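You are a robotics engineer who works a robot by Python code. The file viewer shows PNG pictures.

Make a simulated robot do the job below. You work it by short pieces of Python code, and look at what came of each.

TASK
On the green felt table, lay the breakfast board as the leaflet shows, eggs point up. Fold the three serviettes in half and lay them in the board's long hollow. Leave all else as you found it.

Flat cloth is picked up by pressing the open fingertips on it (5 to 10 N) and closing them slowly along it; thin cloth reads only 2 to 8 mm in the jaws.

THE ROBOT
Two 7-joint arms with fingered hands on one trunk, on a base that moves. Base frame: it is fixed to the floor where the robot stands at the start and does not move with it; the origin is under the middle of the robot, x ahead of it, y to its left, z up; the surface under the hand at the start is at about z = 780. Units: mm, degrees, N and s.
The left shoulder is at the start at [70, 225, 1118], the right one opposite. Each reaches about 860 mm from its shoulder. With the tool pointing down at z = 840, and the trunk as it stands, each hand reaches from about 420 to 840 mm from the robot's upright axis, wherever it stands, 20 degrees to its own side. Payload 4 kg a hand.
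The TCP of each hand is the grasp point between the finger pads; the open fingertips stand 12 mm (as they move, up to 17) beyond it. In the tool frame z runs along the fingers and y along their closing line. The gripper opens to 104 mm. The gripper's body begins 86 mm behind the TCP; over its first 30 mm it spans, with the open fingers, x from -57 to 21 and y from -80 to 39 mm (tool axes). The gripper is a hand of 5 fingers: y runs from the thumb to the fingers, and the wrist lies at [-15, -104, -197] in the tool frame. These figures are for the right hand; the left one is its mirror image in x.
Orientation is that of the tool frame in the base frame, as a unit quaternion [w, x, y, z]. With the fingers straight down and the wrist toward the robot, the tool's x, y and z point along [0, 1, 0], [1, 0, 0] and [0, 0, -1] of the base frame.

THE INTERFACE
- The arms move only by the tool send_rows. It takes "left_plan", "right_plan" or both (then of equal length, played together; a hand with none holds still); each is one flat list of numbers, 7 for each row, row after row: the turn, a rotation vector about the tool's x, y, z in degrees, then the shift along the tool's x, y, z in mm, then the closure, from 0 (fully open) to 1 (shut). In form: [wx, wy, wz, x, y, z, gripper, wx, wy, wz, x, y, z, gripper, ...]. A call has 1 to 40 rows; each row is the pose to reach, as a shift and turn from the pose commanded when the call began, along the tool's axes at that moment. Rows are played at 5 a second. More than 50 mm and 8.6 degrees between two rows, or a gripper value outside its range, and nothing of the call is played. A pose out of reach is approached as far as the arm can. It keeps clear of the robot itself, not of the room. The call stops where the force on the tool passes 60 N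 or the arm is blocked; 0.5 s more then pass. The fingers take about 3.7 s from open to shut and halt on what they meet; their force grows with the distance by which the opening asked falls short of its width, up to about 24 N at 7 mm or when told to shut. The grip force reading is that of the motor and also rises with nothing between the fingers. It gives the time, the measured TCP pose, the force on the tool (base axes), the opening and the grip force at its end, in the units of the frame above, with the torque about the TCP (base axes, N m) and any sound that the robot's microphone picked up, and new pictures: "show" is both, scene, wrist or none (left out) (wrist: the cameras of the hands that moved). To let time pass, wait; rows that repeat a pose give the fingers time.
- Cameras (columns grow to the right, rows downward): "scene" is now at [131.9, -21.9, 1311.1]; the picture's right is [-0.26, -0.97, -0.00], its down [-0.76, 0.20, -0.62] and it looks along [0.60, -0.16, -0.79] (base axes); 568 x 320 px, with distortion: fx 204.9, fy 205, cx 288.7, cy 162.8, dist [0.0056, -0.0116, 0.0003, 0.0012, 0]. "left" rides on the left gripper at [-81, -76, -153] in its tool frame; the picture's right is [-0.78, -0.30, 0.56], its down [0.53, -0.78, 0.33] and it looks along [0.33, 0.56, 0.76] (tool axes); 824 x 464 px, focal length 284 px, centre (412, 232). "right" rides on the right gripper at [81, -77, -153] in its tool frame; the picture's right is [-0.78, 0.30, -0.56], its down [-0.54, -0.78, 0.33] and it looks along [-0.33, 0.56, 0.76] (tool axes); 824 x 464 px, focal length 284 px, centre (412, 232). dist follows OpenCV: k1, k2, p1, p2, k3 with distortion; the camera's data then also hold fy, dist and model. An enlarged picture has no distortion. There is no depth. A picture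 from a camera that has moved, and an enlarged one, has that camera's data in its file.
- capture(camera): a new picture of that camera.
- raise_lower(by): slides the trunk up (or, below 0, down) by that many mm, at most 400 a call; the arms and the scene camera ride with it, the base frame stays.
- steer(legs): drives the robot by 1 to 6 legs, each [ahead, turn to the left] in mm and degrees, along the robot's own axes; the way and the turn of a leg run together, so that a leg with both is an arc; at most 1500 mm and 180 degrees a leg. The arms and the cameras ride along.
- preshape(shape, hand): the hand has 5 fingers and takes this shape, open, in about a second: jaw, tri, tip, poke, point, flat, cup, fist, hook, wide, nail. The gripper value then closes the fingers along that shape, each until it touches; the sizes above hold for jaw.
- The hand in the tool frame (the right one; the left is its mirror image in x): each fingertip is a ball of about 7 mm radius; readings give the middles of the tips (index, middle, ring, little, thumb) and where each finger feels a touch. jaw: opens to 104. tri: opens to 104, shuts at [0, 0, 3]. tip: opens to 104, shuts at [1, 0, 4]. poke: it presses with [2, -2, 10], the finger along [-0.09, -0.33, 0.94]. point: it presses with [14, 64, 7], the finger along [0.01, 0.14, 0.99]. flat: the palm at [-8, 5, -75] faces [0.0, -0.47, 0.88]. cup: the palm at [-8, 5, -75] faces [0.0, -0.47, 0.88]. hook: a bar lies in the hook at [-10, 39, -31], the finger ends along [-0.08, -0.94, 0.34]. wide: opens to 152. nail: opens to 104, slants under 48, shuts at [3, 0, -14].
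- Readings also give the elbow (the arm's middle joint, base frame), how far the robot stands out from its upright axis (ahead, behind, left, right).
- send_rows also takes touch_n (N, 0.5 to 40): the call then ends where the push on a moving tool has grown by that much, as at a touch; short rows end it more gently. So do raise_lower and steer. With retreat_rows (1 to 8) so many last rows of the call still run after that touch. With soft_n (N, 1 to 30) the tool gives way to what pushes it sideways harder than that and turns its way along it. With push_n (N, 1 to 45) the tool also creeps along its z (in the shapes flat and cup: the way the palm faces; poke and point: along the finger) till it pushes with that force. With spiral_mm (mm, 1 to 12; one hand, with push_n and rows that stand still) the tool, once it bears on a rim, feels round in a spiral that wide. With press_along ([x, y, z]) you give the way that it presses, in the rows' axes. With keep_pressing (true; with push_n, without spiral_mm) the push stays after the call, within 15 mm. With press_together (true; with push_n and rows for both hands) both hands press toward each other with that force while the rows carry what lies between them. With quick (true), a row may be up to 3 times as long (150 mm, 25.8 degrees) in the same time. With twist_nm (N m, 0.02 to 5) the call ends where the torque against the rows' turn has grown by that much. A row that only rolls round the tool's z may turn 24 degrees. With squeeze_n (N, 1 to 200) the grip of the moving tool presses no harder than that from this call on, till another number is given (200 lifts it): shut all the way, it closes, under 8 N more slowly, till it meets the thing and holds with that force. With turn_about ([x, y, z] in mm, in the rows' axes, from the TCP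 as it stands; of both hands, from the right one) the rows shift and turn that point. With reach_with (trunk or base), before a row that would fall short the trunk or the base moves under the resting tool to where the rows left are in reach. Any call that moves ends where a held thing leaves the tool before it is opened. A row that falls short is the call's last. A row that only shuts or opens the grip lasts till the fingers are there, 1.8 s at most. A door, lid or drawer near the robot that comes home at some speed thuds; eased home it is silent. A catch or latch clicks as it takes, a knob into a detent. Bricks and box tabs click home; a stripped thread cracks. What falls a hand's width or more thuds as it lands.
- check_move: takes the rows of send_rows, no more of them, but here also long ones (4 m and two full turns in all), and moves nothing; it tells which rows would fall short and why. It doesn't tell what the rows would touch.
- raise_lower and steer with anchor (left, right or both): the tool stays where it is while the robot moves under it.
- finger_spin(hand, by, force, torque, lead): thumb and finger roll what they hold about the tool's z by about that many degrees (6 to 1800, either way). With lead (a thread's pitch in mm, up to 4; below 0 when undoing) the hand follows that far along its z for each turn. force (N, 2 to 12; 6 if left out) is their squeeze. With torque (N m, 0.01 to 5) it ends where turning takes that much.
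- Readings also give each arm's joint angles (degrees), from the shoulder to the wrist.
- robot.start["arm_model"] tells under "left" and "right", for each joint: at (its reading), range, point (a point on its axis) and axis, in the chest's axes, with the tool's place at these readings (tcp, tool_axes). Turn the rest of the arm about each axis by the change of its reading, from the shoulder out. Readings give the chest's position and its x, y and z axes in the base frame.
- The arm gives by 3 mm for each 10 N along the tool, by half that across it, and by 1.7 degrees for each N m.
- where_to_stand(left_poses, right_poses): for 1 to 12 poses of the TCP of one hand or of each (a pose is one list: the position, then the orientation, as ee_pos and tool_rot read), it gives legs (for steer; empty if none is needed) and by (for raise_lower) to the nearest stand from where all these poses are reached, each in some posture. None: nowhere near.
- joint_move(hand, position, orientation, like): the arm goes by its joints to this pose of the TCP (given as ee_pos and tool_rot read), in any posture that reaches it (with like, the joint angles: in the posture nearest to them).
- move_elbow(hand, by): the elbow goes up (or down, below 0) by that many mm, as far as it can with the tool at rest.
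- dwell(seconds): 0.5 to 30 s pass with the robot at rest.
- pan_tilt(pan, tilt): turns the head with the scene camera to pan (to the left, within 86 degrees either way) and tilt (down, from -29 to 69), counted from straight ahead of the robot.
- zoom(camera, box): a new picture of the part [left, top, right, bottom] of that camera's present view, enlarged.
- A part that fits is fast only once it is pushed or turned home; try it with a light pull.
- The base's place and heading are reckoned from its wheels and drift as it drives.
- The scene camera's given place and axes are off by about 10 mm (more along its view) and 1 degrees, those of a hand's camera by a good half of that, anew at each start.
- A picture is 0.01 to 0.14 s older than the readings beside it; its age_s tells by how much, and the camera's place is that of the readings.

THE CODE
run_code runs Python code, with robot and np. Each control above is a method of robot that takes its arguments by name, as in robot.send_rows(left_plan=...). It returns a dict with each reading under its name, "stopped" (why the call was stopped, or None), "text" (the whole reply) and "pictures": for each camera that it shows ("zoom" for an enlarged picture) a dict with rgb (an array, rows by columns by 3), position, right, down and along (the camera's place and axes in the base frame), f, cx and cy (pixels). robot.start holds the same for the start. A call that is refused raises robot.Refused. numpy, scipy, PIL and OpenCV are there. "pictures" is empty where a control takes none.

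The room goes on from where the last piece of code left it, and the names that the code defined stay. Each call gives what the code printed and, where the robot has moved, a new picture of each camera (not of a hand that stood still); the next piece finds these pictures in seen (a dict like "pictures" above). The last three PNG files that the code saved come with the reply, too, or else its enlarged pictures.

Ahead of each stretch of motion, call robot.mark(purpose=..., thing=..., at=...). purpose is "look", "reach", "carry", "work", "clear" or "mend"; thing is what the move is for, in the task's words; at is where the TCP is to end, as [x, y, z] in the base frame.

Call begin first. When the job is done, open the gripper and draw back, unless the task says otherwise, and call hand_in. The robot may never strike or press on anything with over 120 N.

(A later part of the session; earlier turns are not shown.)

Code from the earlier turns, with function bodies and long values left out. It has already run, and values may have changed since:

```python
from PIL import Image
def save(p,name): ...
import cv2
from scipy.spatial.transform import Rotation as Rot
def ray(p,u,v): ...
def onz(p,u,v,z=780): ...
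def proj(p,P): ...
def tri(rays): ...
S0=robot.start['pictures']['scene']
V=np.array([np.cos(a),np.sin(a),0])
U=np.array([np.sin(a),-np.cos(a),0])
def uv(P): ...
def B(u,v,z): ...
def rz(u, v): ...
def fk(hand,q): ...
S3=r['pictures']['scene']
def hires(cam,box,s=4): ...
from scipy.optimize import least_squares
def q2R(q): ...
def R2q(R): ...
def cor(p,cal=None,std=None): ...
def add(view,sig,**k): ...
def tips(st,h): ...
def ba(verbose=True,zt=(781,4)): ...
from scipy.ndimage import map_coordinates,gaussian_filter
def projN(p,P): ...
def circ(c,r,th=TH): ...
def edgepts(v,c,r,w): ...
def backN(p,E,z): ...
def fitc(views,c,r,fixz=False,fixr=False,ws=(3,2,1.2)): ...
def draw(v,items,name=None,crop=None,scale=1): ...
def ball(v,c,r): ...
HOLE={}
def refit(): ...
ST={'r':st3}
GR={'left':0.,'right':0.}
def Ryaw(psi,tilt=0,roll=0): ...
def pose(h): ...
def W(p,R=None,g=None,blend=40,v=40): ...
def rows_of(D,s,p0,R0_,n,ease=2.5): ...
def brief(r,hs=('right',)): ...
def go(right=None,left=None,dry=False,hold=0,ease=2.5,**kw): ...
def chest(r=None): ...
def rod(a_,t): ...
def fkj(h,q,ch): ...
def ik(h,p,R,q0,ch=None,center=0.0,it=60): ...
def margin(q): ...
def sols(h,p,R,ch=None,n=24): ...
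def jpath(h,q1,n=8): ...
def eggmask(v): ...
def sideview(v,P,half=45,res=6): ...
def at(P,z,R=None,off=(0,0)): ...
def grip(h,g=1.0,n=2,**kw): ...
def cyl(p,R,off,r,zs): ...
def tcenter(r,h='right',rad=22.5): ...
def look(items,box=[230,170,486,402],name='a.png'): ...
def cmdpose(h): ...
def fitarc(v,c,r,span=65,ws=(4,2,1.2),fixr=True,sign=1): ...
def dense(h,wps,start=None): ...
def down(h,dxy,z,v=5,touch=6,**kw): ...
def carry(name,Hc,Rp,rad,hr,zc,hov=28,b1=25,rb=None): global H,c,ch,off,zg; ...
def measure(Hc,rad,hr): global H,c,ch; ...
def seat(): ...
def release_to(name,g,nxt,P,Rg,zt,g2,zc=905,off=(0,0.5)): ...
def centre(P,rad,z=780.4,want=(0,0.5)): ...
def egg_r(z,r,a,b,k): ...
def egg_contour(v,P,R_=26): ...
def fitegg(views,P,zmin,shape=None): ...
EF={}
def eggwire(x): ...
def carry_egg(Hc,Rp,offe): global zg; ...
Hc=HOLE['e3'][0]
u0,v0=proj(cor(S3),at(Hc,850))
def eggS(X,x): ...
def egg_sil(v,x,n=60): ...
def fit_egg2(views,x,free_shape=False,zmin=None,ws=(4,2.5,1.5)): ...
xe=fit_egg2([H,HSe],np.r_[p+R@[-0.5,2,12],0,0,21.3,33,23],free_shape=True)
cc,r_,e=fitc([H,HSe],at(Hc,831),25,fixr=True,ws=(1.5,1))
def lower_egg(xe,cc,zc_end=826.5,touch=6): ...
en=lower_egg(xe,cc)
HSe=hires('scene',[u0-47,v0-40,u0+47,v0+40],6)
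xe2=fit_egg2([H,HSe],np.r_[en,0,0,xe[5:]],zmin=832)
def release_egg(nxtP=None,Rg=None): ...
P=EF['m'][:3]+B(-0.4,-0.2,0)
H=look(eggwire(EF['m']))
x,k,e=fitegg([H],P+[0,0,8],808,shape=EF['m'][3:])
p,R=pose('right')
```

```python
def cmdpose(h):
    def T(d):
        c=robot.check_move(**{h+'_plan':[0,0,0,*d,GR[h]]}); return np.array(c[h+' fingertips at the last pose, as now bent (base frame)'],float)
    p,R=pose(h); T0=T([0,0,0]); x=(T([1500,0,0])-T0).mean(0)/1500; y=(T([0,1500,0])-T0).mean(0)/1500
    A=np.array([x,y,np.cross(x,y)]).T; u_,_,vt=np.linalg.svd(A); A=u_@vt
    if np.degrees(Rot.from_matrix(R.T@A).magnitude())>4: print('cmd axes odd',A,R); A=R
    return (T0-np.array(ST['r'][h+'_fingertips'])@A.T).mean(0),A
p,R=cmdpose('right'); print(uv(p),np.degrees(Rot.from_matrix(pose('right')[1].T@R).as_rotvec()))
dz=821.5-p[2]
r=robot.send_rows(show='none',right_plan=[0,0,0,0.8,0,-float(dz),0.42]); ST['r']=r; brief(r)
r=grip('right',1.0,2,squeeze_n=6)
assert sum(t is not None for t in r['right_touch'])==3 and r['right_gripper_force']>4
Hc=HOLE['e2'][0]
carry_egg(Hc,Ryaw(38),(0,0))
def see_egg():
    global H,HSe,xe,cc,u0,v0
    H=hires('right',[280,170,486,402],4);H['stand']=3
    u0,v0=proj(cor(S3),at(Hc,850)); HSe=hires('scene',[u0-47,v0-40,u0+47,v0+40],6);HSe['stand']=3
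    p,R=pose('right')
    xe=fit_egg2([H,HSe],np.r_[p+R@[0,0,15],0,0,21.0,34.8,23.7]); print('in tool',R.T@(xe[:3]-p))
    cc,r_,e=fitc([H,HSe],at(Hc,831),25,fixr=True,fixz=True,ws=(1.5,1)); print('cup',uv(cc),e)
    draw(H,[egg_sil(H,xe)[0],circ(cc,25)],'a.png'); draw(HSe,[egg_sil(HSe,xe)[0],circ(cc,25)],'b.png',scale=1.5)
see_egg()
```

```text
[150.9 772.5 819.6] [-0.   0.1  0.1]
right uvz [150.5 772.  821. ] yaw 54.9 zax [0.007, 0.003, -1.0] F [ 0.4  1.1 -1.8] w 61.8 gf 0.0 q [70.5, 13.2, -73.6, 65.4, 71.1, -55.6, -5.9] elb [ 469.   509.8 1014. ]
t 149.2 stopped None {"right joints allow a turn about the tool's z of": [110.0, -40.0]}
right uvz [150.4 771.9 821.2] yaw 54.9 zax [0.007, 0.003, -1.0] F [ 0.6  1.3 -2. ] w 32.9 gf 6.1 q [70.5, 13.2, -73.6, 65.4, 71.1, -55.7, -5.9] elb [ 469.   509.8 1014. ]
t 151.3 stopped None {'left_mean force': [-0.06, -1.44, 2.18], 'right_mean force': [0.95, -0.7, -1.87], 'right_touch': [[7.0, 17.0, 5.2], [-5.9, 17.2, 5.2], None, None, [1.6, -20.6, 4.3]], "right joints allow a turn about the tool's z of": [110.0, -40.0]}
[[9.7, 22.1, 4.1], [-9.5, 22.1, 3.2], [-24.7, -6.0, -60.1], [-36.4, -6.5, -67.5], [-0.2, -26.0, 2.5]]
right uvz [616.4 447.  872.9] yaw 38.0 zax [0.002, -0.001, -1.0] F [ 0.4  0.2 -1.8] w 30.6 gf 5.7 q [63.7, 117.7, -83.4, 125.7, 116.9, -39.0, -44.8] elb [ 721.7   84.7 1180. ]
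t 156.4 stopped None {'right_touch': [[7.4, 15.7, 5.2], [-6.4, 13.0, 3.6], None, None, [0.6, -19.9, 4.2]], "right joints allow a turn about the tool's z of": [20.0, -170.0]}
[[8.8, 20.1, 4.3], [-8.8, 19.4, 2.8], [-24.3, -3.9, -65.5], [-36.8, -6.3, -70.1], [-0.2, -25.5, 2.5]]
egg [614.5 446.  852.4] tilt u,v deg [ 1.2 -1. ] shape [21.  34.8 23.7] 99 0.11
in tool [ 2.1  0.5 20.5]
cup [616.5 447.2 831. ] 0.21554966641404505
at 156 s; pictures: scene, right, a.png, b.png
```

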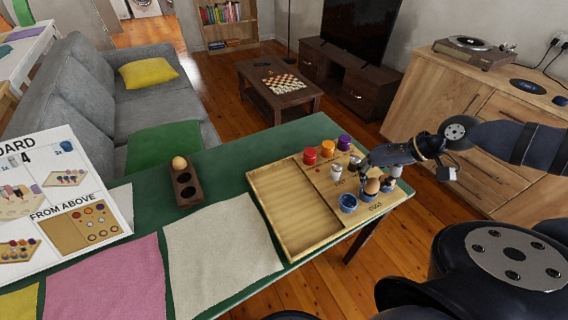

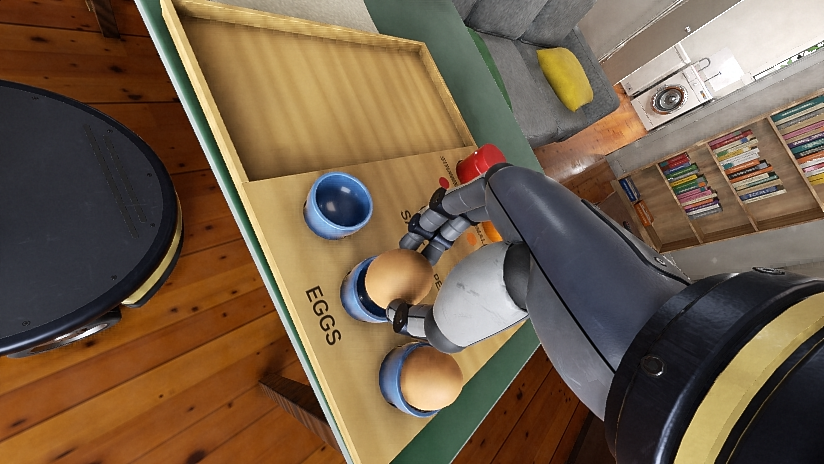

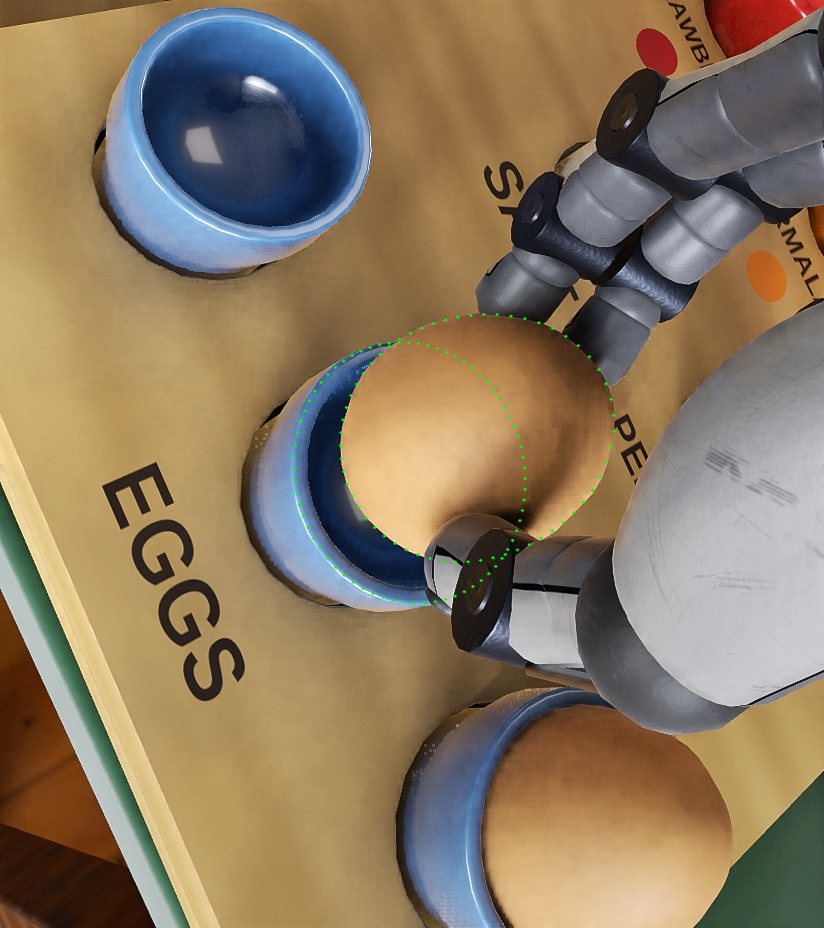

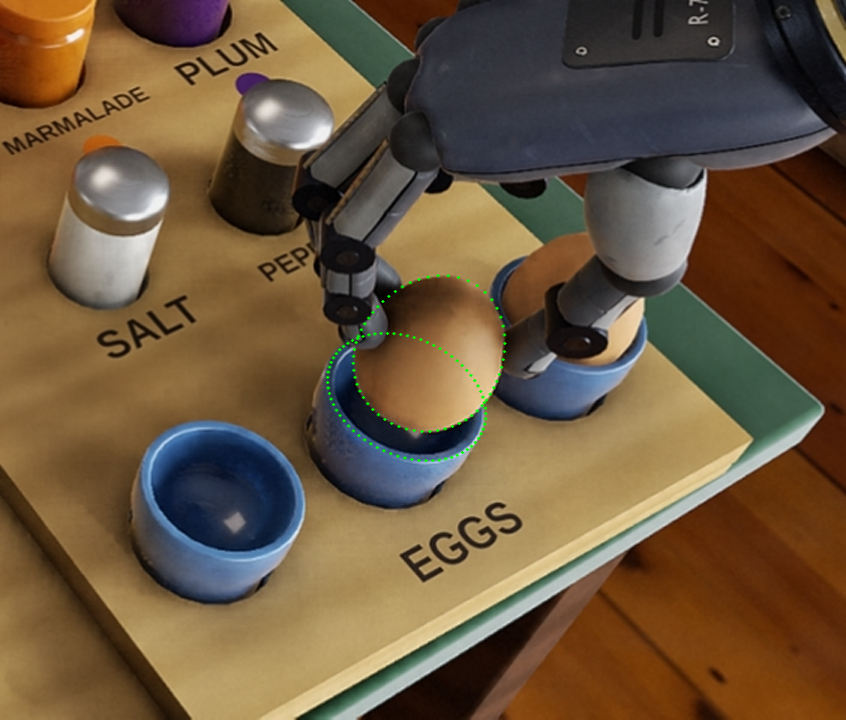

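```python
en=lower_egg(xe,cc,zc_end=828)
H=hires('right',[280,170,486,402],4);H['stand']=3
HSe=hires('scene',[u0-47,v0-40,u0+47,v0+40],6);HSe['stand']=3
xe2=fit_egg2([H,HSe],np.r_[en,0,0,xe[5:]],zmin=832)
draw(H,[egg_sil(H,xe2)[0]],'a.png'); draw(HSe,[egg_sil(HSe,xe2)[0]],'b.png',scale=1.5);
```

```text
right uvz [617.6 448.5 850.3] yaw 38.0 zax [0.025, -0.013, -1.0] F [0.2 1.4 2.5] w 30.9 gf 6.0 q [61.3, 115.5, -85.2, 125.1, 113.1, -35.6, -43.5] elb [ 726.3   98.3 1179. ]
t 158.3 stopped None {'right_touch': [[8.2, 15.4, 5.5], [-6.1, 15.4, 4.1], None, None, [1.1, -20.2, 3.7]], "right joints allow a turn about the tool's z of": [10.0, -170.0]}
egg centre now [616.1 447.3 829.8] tips z [845.4 847.1 848.5]
egg [616.  447.3 829.8] tilt u,v deg [1.4 1.7] shape [21.1 34.8 23.7] 48 0.08
at 158 s; pictures: scene, right, a.png, b.png
```

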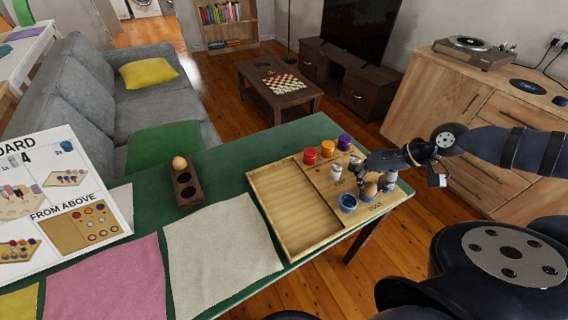

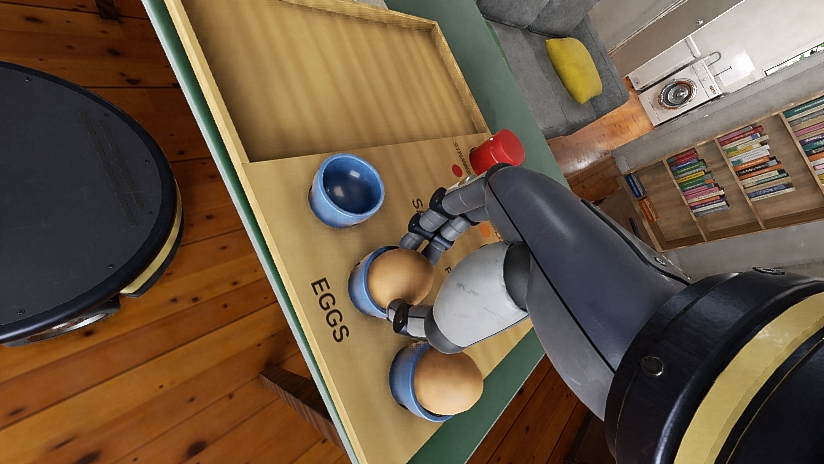

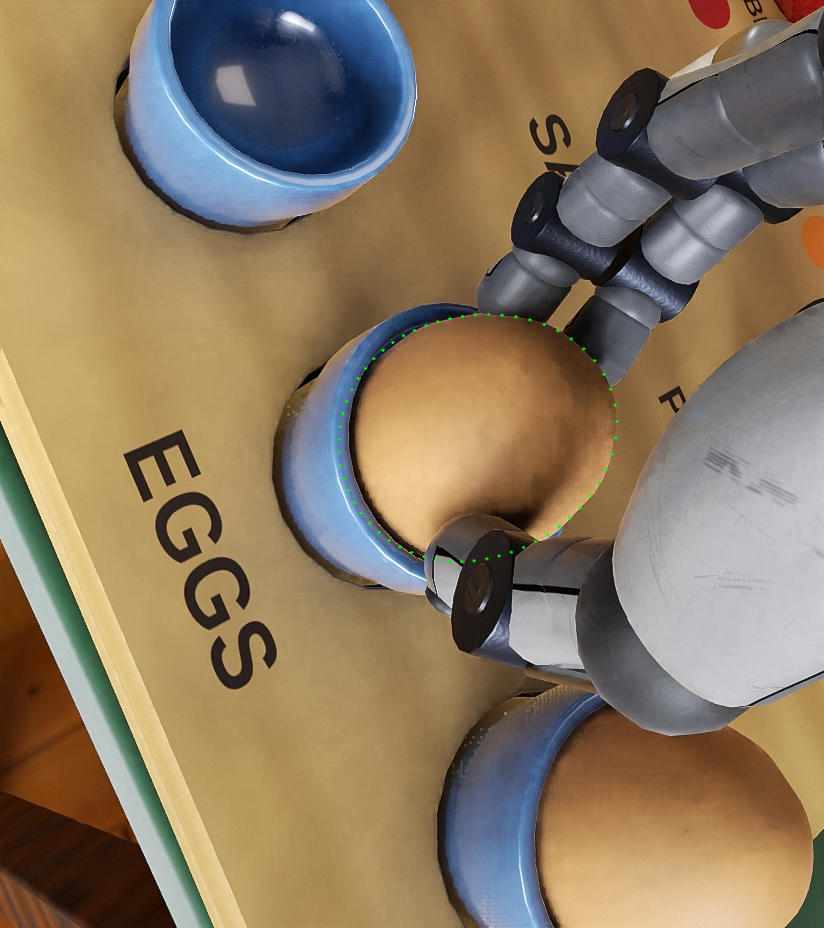

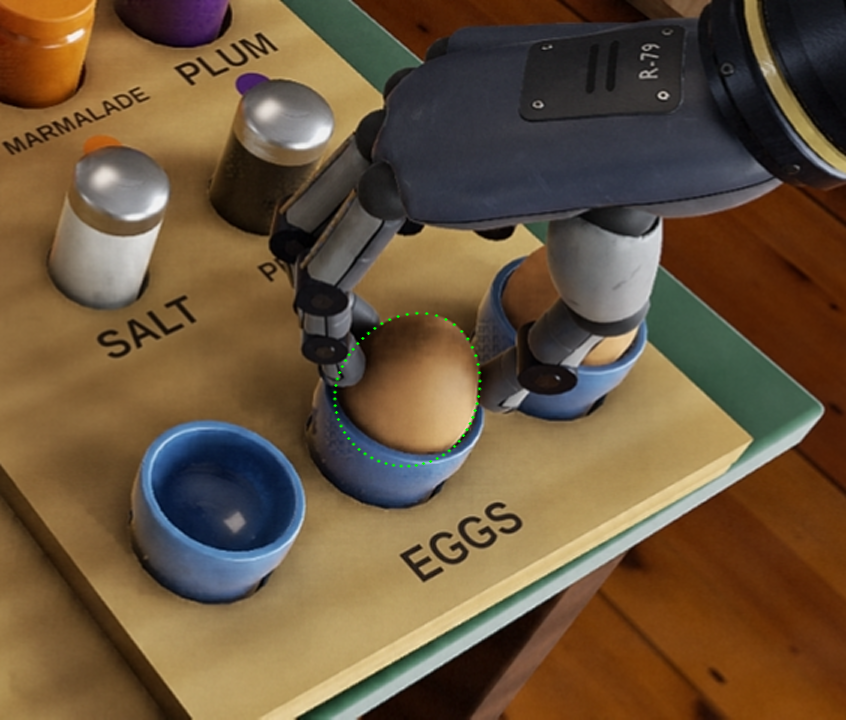

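```python
Rg=Ryaw(35); P=at(EF['f'][:3]+B(-0.4,0,0),806,Rg,(0,-1))
release_egg(P,Rg)
H=look(eggwire(EF['f']))
x,k,e=fitegg([H],P+[0,0,8],808,shape=EF['f'][3:]); p,R=pose('right'); print(uv(x[:3]),k,e,R.T@(x[:3]-p)); print(ST['r']['right_fingertips'])
```

```text
right uvz [617.5 448.6 850.5] yaw 38.0 zax [0.025, -0.015, -1.0] F [-0.1  2.3 -0.1] w 60.6 gf 0.0 q [61.3, 115.5, -85.1, 125.1, 113.1, -35.7, -43.4] elb [ 726.3   98.3 1179. ]
t 159.9 stopped None {"right joints allow a turn about the tool's z of": [10.0, -180.0]}
right uvz [149.1 834.5 820.5] yaw 35.2 zax [0.001, -0.003, -1.0] F [ 1.1 -0.5  0. ] w 60.7 gf 0.1 q [71.4, 3.9, -69.2, 48.7, 58.3, -55.0, 8.4] elb [ 415.6  516.1 1019.1]
t 164.8 stopped None {"right joints allow a turn about the tool's z of": [70.0, -30.0]}
[150.1 834.  806.1] 27 0.06538187175752905 [-0.5 -1.  14.4]
[[8.3, 37.0, 4.2], [-8.9, 36.7, 4.5], [-25.5, -6.9, -54.8], [-36.3, -8.3, -61.9], [-0.3, -39.4, 3.0]]
at 165 s; pictures: scene, right, a.png
```

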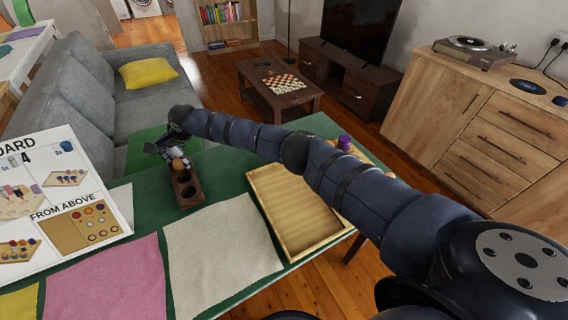

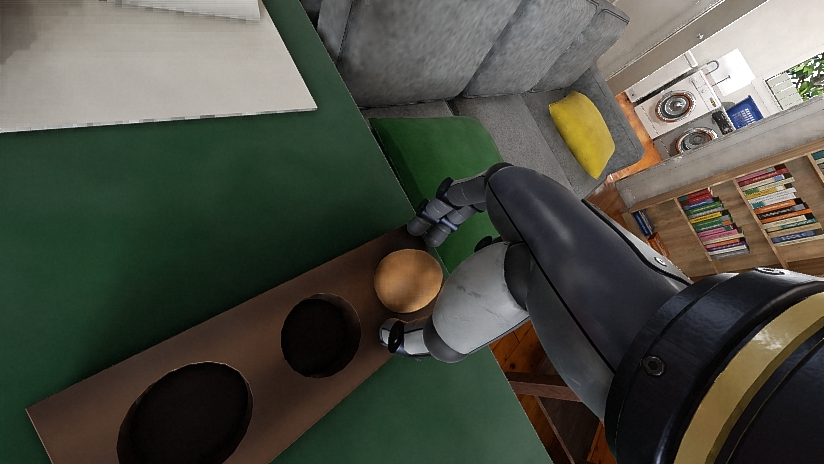

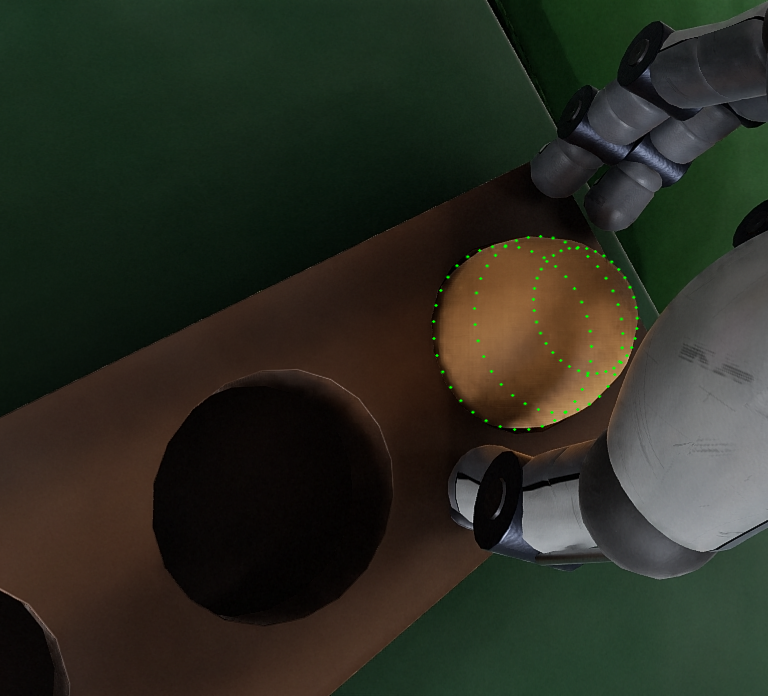

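```python
r=grip('right',1.0,3,squeeze_n=6)
assert sum(t is not None for t in r['right_touch'])==3 and r['right_gripper_force']>4
Hc=HOLE['e1'][0]
carry_egg(Hc,Ryaw(42),(0,-0.5))
see_egg()
```

```text
right uvz [149.  834.5 821.4] yaw 35.2 zax [0.001, -0.003, -1.0] F [ 0.9 -0.8  0.9] w 31.6 gf 6.1 q [71.4, 3.9, -69.2, 48.8, 58.3, -55.0, 8.4] elb [ 415.6  516.1 1019.1]
t 167.1 stopped None {'left_mean force': [0.61, 0.08, 1.47], 'right_mean force': [-1.01, -0.8, 0.49], 'right_touch': [[5.4, 16.4, 4.6], [-8.3, 15.8, 3.6], None, None, [-0.5, -21.8, 5.3]], "right joints allow a turn about the tool's z of": [70.0, -30.0]}
[[9.4, 20.3, 3.3], [-9.0, 21.6, 4.3], [-24.2, -6.6, -63.4], [-35.6, -6.6, -67.9], [-0.2, -27.4, 3.3]]
right uvz [540.6 448.6 873.2] yaw 42.2 zax [0.0, -0.006, -1.0] F [-0.3  0.3 -0.7] w 32.1 gf 5.5 q [55.6, 113.6, -75.3, 136.1, 104.2, -34.3, -27.7] elb [ 729.2  114.6 1185. ]
t 172.3 stopped None {'right_touch': [[5.4, 16.7, 5.5], [-8.1, 16.4, 4.3], None, None, [-0.7, -21.7, 4.1]], "right joints allow a turn about the tool's z of": [10.0, -190.0]}
[[9.4, 20.3, 3.3], [-8.7, 21.8, 3.7], [-25.4, -4.8, -64.7], [-36.9, -6.3, -70.4], [-0.7, -26.8, 2.9]]
egg [541.6 449.5 858.2] tilt u,v deg [-0.8  2.1] shape [20.9 34.8 23.7] 101 0.09
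in tool [-1.4  0.  14.9]
cup [540.9 448.4 831. ] 0.1988501788471595
at 172 s; pictures: scene, right, a.png, b.png
```

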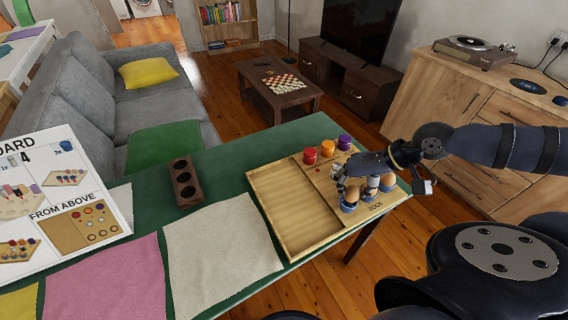

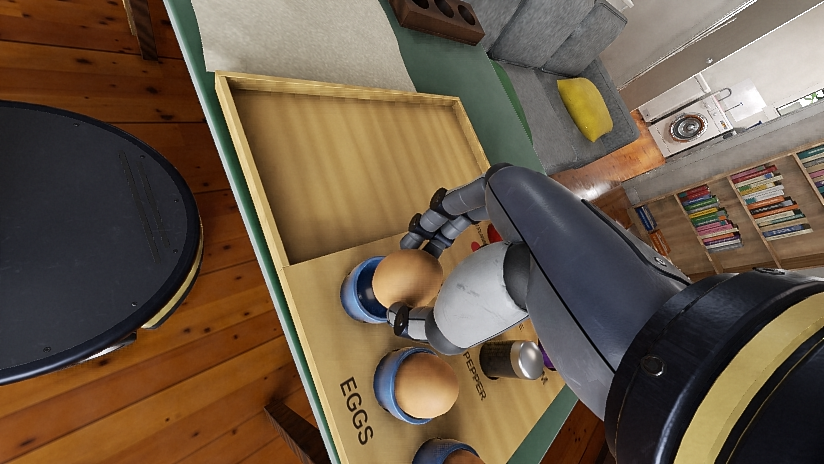

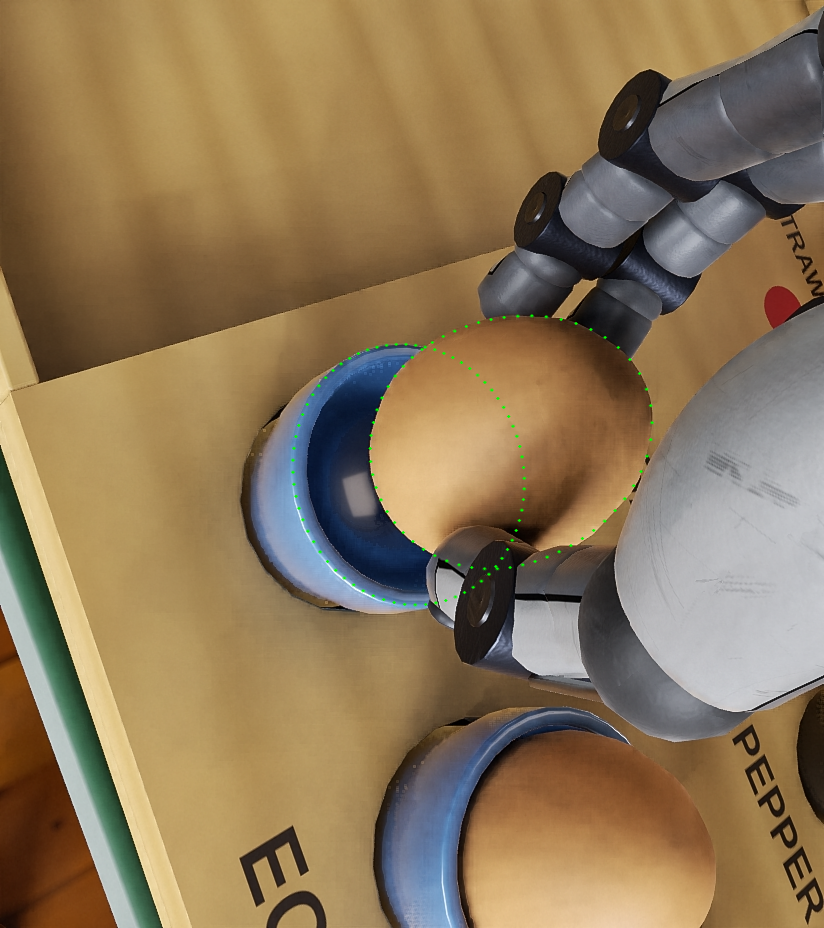

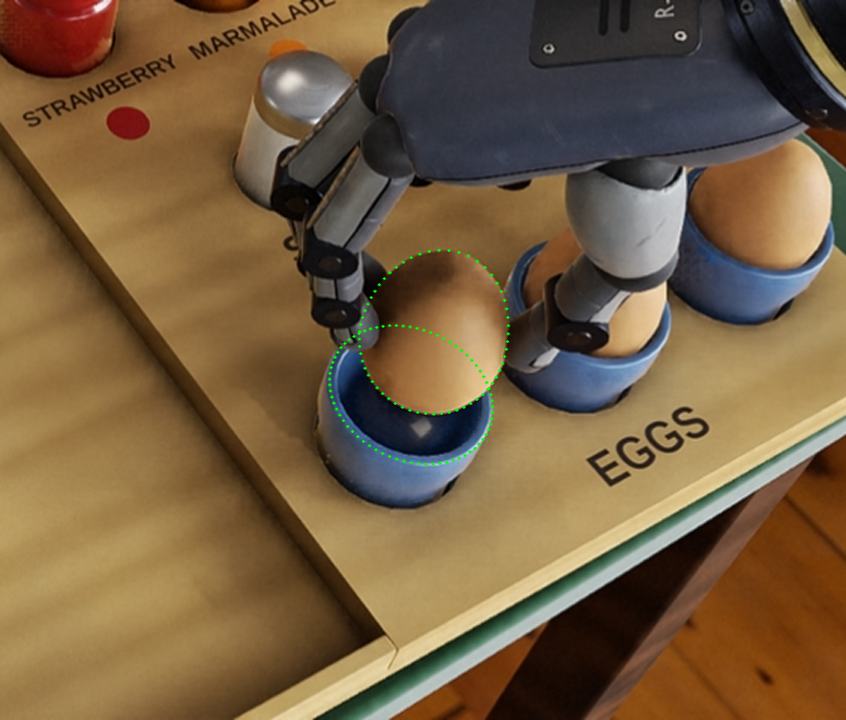

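```python
en=lower_egg(xe,cc,zc_end=828)
HLc=hires('left',[290,40,824,464],2);HLc['stand']=3
HSc=hires('scene',[0,170,320,320],4);HSc['stand']=3
def topview(v,box,z=780,res=2):
    u0_,v0_,u1,v1=box; p=cor(v); us=np.arange(u0_,u1,1/res); vs=np.arange(v1,v0_,-1/res)
    X=us[None,:,None]*U+vs[:,None,None]*V+np.array([0,0,z]); Q=projN(p,X).astype(np.float32)
    im=cv2.remap(np.asarray(v['rgb']).astype(np.uint8),Q[...,0],Q[...,1],cv2.INTER_CUBIC)
    im[((X-p['position'])@p['along'])<1]=0
    for u_ in np.arange(np.ceil(u0_/50)*50,u1,50):
        x=int((u_-u0_)*res); cv2.line(im,(x,0),(x,8),(255,255,255),1); cv2.putText(im,str(int(u_)),(x+2,20),0,0.4,(255,255,255),1)
        for v_ in np.arange(np.ceil(v0_/50)*50,v1,50): cv2.drawMarker(im,(x,int((v1-v_)*res)),(0,255,255),cv2.MARKER_CROSS,5,1)
    for v_ in np.arange(np.ceil(v0_/50)*50,v1,50): cv2.putText(im,str(int(v_)),(2,int((v1-v_)*res)),0,0.4,(255,255,255),1)
    return im
Image.fromarray(np.vstack([topview(S0,[-520,350,540,720],res=1.5),topview(HLc,[-520,350,540,720],res=1.5)])).save('a.png')
```

```text
right uvz [540.  447.7 844.8] yaw 42.2 zax [-0.01, 0.036, -0.999] F [-0.2  0.8  4.5] w 31.2 gf 5.5 q [53.6, 112.5, -81.3, 135.5, 100.6, -26.1, -30.1] elb [ 731.7  120.5 1183. ]
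t 174.6 stopped None {'right_touch': [[5.2, 17.6, 4.4], [-7.1, 15.7, 4.2], None, None, [-1.3, -21.7, 3.7]], "right joints allow a turn about the tool's z of": [0.0, -190.0]}
egg centre now [540.9 449.2 829.9] tips z [841.4 841.6 841.3]
at 175 s; pictures: scene, right, a.png
```

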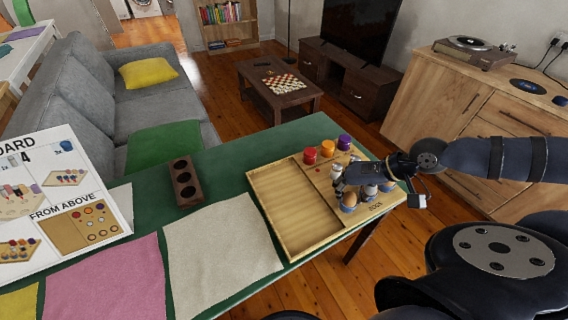

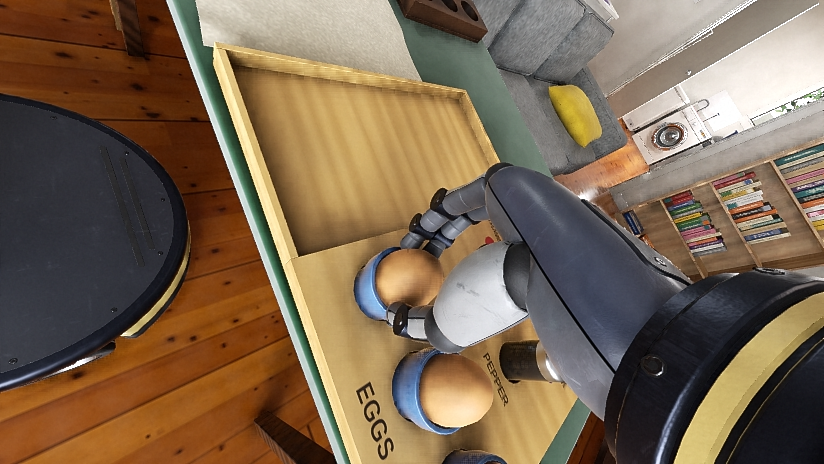

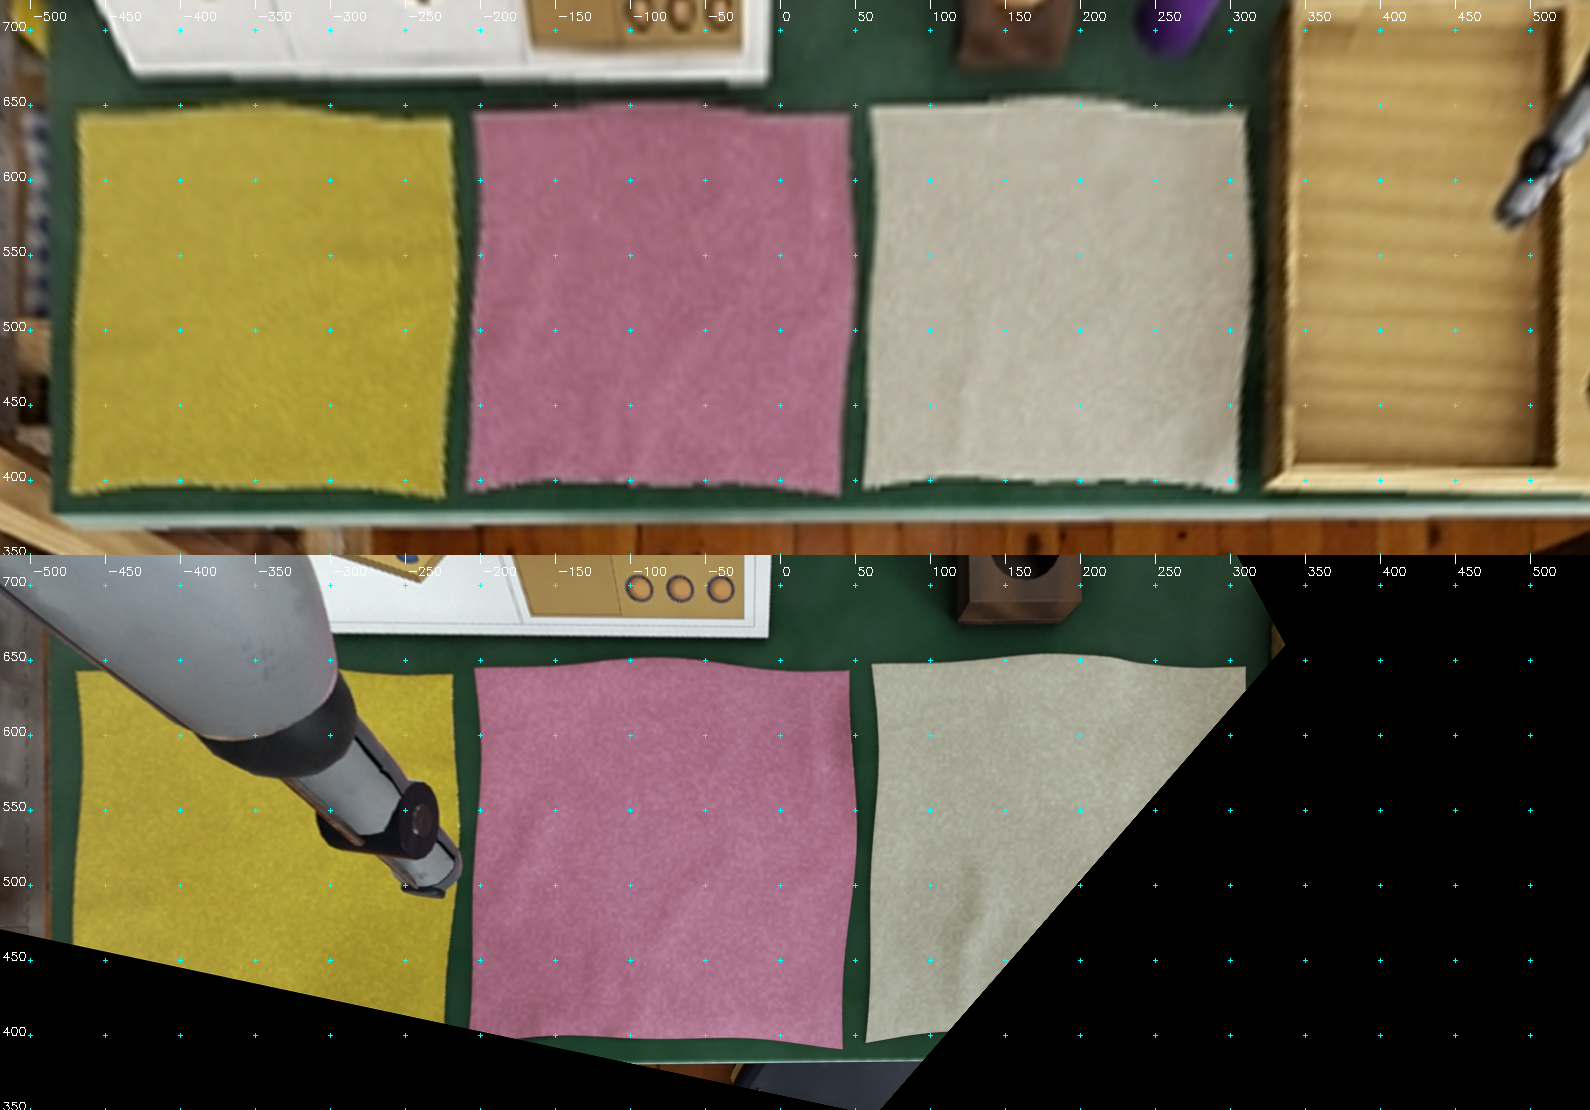

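```python
release_egg()
pm,_=pose('right')
go(right=[W(at(pm,900),None,None,blend=25,v=22),W(B(330,470,915),Ryaw(70),v=40)])
ql=np.array(ST['r']['left_joint angles']); print(ql)
for tgt,y in ((B(100,570,960),-75),(B(60,540,1000),-70),(B(184,601,920),-90)):
    qt,e,Pj=ik('left',tgt,Ryaw(y),[57,29,-68,96,81,-65,-34],center=10); print(qt,e); jpath('left',qt,10)
```

```text
right uvz [540.1 447.7 845.2] yaw 42.2 zax [-0.011, 0.033, -0.999] F [ 0.1  0.4 -0.3] w 61.5 gf 0.0 q [53.6, 112.5, -81.2, 135.5, 100.9, -26.3, -30.1] elb [ 731.7  120.5 1183. ]
t 176.2 stopped None {"right joints allow a turn about the tool's z of": [0.0, -190.0]}
right uvz [329.8 470.1 915.2] yaw 69.8 zax [0.002, 0.002, -1.0] F [ 1.5  0.9 -1.1] w 61.6 gf 0.1 q [62.7, 68.6, -61.0, 141.8, 85.4, -62.7, 1.7] elb [ 716.5  331.8 1062. ]
t 178.7 stopped None {"right joints allow a turn about the tool's z of": [0.0, -210.0]}
[ 100.5   79.3  -72.9  134.7  -99.5   86.4 -125.8]
[ 74.9  47.3 -63.9 117.1  93.2 -71.3  -9. ] 3.075094924659221e-13
   [-100.  540. 1041.] [0.0, 0.0, -1.0] elb [-354.  264. 1137.]
   [   7.  515. 1053.] [0.46, -0.19, -0.87] elb [-350.  282. 1136.]
   [  90.  489. 1109.] [0.8, -0.37, -0.47] elb [-344.  301. 1133.]
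   [ 133.  487. 1190.] [0.92, -0.39, 0.08] elb [-338.  318. 1130.]
   [ 139.  523. 1262.] [0.81, -0.15, 0.56] elb [-330.  336. 1124.]
   [ 121.  591. 1295.] [0.57, 0.27, 0.78] elb [-322.  352. 1117.]
   [  96.  664. 1272.] [0.3, 0.72, 0.63] elb [-312.  368. 1109.]
   [  82.  713. 1197.] [0.12, 0.98, 0.17] elb [-302.  382. 1099.]
   [  83.  714. 1099.] [0.04, 0.92, -0.4] elb [-291.  396. 1088.]
   [  93.  661. 1010.] [0.03, 0.54, -0.84] elb [-279.  408. 1076.]
   [100. 570. 960.] [-0.0, -0.0, -1.0] elb [-267.  419. 1063.]
[ 78.5  56.2 -60.  124.   98.7 -73.6  -3.7] 3.0269019826085807e-13
   [-100.  540. 1041.] [0.0, 0.0, -1.0] elb [-354.  264. 1137.]
   [   7.  512. 1056.] [0.47, -0.18, -0.86] elb [-351.  277. 1136.]
   [  87.  481. 1116.] [0.82, -0.36, -0.46] elb [-347.  291. 1134.]
   [ 126.  475. 1202.] [0.92, -0.37, 0.1] elb [-343.  304. 1131.]
   [ 127.  507. 1278.] [0.8, -0.13, 0.58] elb [-339.  316. 1128.]
   [ 102.  570. 1315.] [0.54, 0.29, 0.79] elb [-333.  329. 1123.]
   [  72.  639. 1295.] [0.26, 0.73, 0.63] elb [-328.  341. 1117.]
   [  53.  685. 1226.] [0.08, 0.98, 0.16] elb [-321.  352. 1111.]
   [  51.  683. 1132.] [0.02, 0.91, -0.4] elb [-315.  363. 1104.]
   [  57.  630. 1047.] [0.02, 0.54, -0.84] elb [-308.  374. 1096.]
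   [  60.  540. 1000.] [-0.0, -0.0, -1.0] elb [-300.  383. 1087.]
[ 73.3  29.9 -68.2 101.   93.1 -71.6 -24.8] 4.038977424596423e-13
   [-100.  540. 1041.] [0.0, 0.0, -1.0] elb [-354.  264. 1137.]
   [  11.  522. 1052.] [0.45, -0.2, -0.87] elb [-347.  292. 1137.]
   [  98.  502. 1109.] [0.79, -0.39, -0.48] elb [-337.  320. 1134.]
   [ 147.  509. 1189.] [0.9, -0.42, 0.07] elb [-325.  346. 1129.]
   [ 159.  555. 1259.] [0.81, -0.19, 0.56] elb [-310.  371. 1122.]
   [ 149.  633. 1287.] [0.58, 0.24, 0.78] elb [-294.  394. 1112.]
   [ 135.  714. 1253.] [0.33, 0.7, 0.64] elb [-276.  415. 1100.]
   [ 133.  766. 1168.] [0.15, 0.97, 0.18] elb [-255.  434. 1086.]
   [ 146.  762. 1060.] [0.07, 0.92, -0.39] elb [-234.  451. 1071.]
   [168. 700. 967.] [0.05, 0.54, -0.84] elb [-210.  464. 1055.]
   [184. 601. 920.] [-0.0, -0.0, -1.0] elb [-186.  475. 1039.]
at 179 s; pictures: scene, right
```

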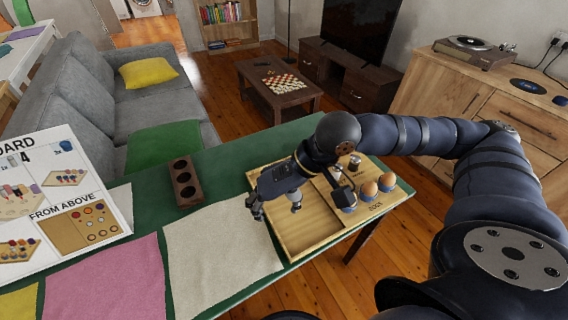

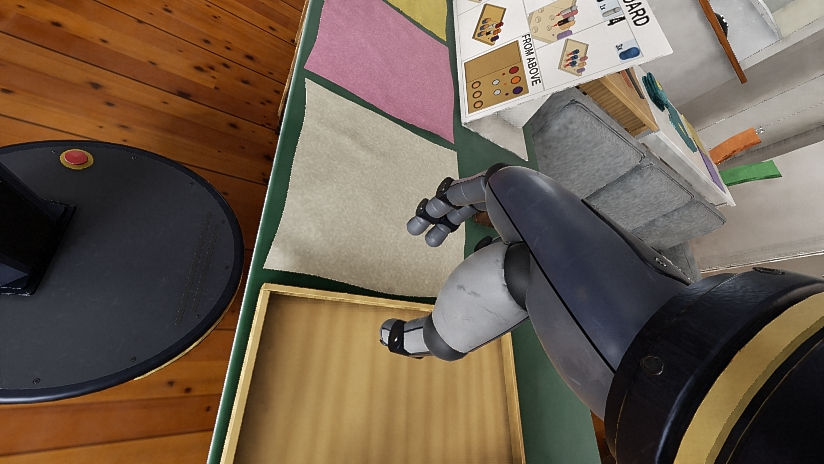

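```python
tgt=B(80,545,1000); qt,e,Pj=ik('left',tgt,Ryaw(-75),[57,29,-68,96,81,-65,-34],center=10); print(qt,e)
robot.mark(purpose='reach',thing='white serviette',at=list(B(185,601,792)))
try:
    r=robot.joint_move(hand='left',position=[float(x) for x in tgt],orientation=R2q(Ryaw(-75)),like=[float(x) for x in qt]); ST['r']=r; brief(r,['left'])
except robot.Refused as ex: print('refused',ex)
```

```text
[ 79.6  51.8 -61.5 121.1  99.7 -73.9  -7.3] 3.3481480061998076e-13
left uvz [ 80.2 544.7 999.7] yaw -75.1 zax [-0.003, 0.003, -1.0] F [1.8 1.8 2.2] w 103.7 gf 0.1 q [78.5, 51.4, -60.1, 121.3, 99.1, -74.9, -7.0] elb [-283.3  404.4 1082. ]
t 183.6 stopped None {}
at 184 s; pictures: scene, left
```

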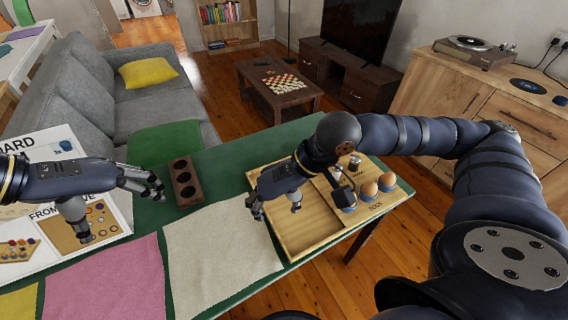

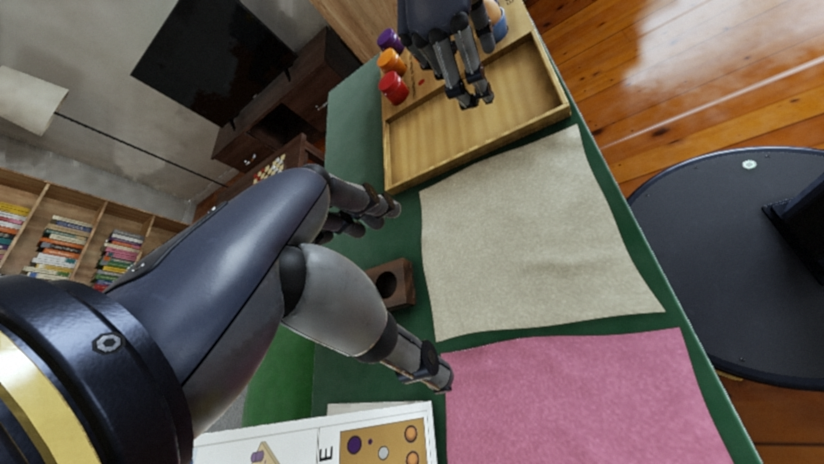

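```python
robot.mark(purpose='reach',thing='white serviette',at=list(B(183,447,792)))
r=robot.preshape(shape='jaw',hand='right'); ST['r']=r; GR['right']=0.; print(r['right_gripper_width'])
RR,RL=Ryaw(89),Ryaw(-91)
go(right=[W(B(183,447,860),RR,0.4,blend=30,v=30),W(B(183,447,802),RR,0.48,v=16)],left=[W(B(186.5,601,880),RL,0.4,blend=35,v=30),W(B(186.5,601,802),RL,0.48,v=18)])
for h in ('left','right'): print(ST['r'][h+'_fingertips'])
```

```text
97.0
right uvz [185.  446.6 800.9] yaw 89.1 zax [-0.0, 0.002, -1.0] F [ 0.8 -1.7 -0.7] w 53.6 gf 0.0 q [54.1, 36.9, -77.8, 129.0, 62.3, -62.2, -1.7] elb [596.3 428.9 958. ]
left uvz [187.2 600.9 801.3] yaw -91.0 zax [0.002, 0.002, -1.0] F [-0.3  1.6  1.7] w 54.0 gf 0.1 q [62.4, 29.4, -73.9, 96.6, 85.8, -62.1, -33.3] elb [-182.1  455.4  984. ]
t 189.4 stopped None {"left joints allow a turn about the tool's z of": [150.0, -110.0], "right joints allow a turn about the tool's z of": [80.0, -200.0]}
[[-6.1, 34.1, 4.0], [11.5, 35.4, 4.0], [26.9, 34.7, 0.0], [41.5, 36.0, -12.2], [-1.1, -34.7, 3.6]]
[[5.6, 33.8, 3.3], [-11.2, 34.1, 3.8], [-26.5, 35.8, 0.0], [-43.3, 36.2, -12.1], [0.6, -34.0, 2.5]]
at 189 s; pictures: scene, right, left
```

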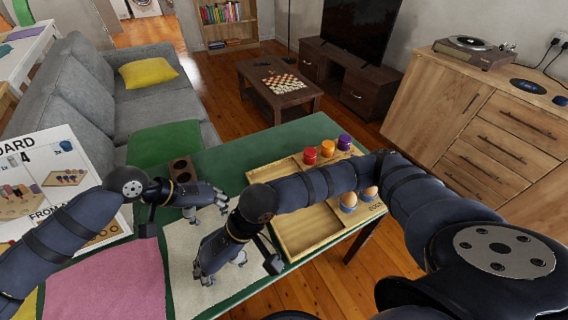

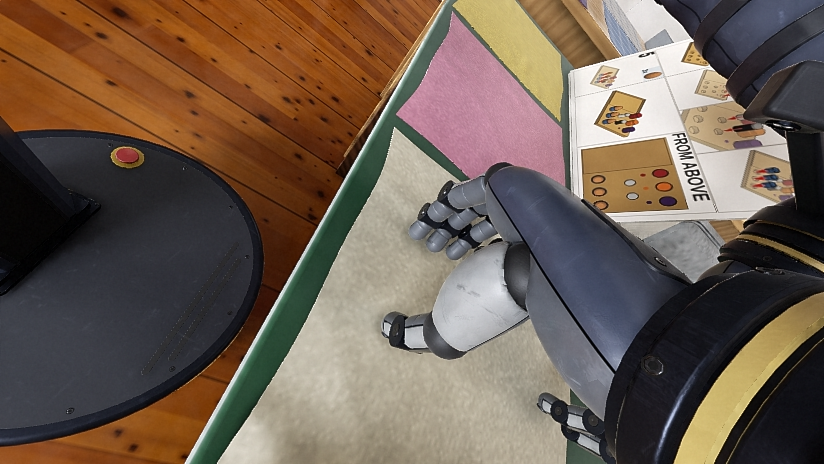

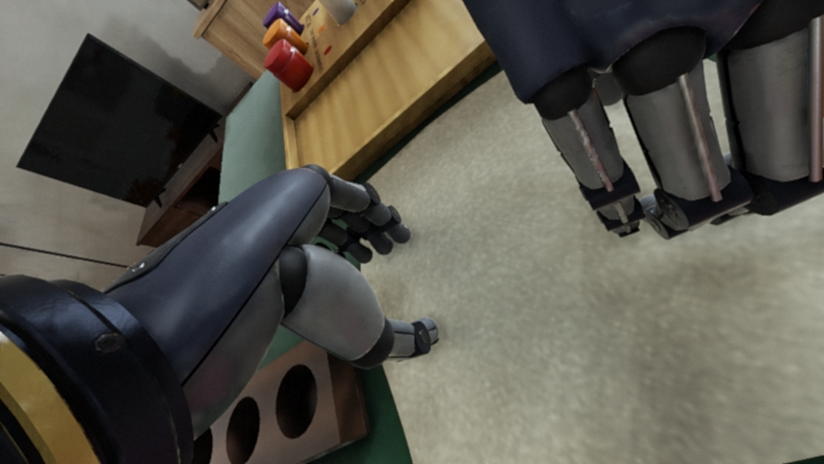

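```python
def rel(h,target,g,Rt=None):
    p,R=CP[h]; rv=np.zeros(3) if Rt is None else np.degrees(Rot.from_matrix(R.T@Rt).as_rotvec())
    return [round(float(t),3) for t in np.r_[rv,R.T@(np.array(target)-p),g]]
def both(rowsL,rowsR,**kw):
    a={}
    if rowsL: a['left_plan']=sum(rowsL,[]); GR['left']=rowsL[-1][-1]
    if rowsR: a['right_plan']=sum(rowsR,[]); GR['right']=rowsR[-1][-1]
    r=robot.send_rows(show='none',**a,**kw); ST['r']=r; brief(r,('left','right'))
    for h in ('left','right'): print(h,r[h+'_fingertips'])
    return r
CP={h:cmdpose(h) for h in ('left','right')}; print({h:uv(CP[h][0]) for h in CP})
robot.mark(purpose='work',thing='white serviette',at=list(B(183,447,791)))
zs=[798,795,794,794,794]
r=both([rel('left',B(186.5,601,z),0.48) for z in zs],[rel('right',B(183,447,z),0.48) for z in zs],push_n=7,squeeze_n=200)
print(r['text'][-500:])
```

```text
{'left': array([186.9, 601.1, 802.1]), 'right': array([185.4, 446.4, 800.7])}
left uvz [186.7 600.7 791.6] yaw -91.1 zax [0.003, 0.004, -1.0] F [ 1.5 -0.3  3. ] w 54.1 gf 0.1 q [61.4, 29.3, -74.1, 95.9, 85.4, -61.3, -34.4] elb [-181.6  453.5  979. ]
right uvz [182.4 447.  792. ] yaw 89.1 zax [-0.001, 0.006, -1.0] F [2.2 1.5 7. ] w 54.7 gf 0.1 q [53.1, 36.5, -78.5, 128.0, 60.9, -61.4, -2.2] elb [594.6 427.5 953. ]
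t 190.9 stopped None {'left_mean force': [-0.09, -1.37, 2.34], 'right_mean force': [0.97, -2.62, 9.41], "left joints allow a turn about the tool's z of": [150.0, -100.0], "right joints allow a turn about the tool's z of": [80.0, -200.0]}
left [[-6.1, 34.1, 4.0], [11.5, 35.4, 4.0], [26.9, 34.7, 0.0], [41.5, 36.0, -12.2], [-1.1, -34.7, 3.6]]
right [[5.8, 34.7, 4.6], [-11.4, 34.9, 4.5], [-26.5, 35.8, 0.0], [-43.3, 36.2, -12.1], [-0.3, -35.3, 3.2]]
les: [53.1, 36.5, -78.5, 128.0, 60.9, -61.4, -2.2]
right_elbow: [259.0, -685.0, 953.0]
left joints allow a turn about the tool's z of: [150.0, -100.0]
right joints allow a turn about the tool's z of: [80.0, -200.0]
trunk travel left (down, up): [-612.0, 328.0]
robot x, y, heading: [72.7, -219.9, -13.7]
stands out: [540.0, 270.0, 440.0, 470.0]
chest position: [71.3, -220.1, 1116.4]
chest axes: [[0.9704, -0.2414, 0.0005], [0.2414, 0.9704, 0.0], [-0.0005, 0.0001, 1.0]]
head pan, tilt: [-30.0, 48.0]
at 191 s; pictures: scene, right, left
```

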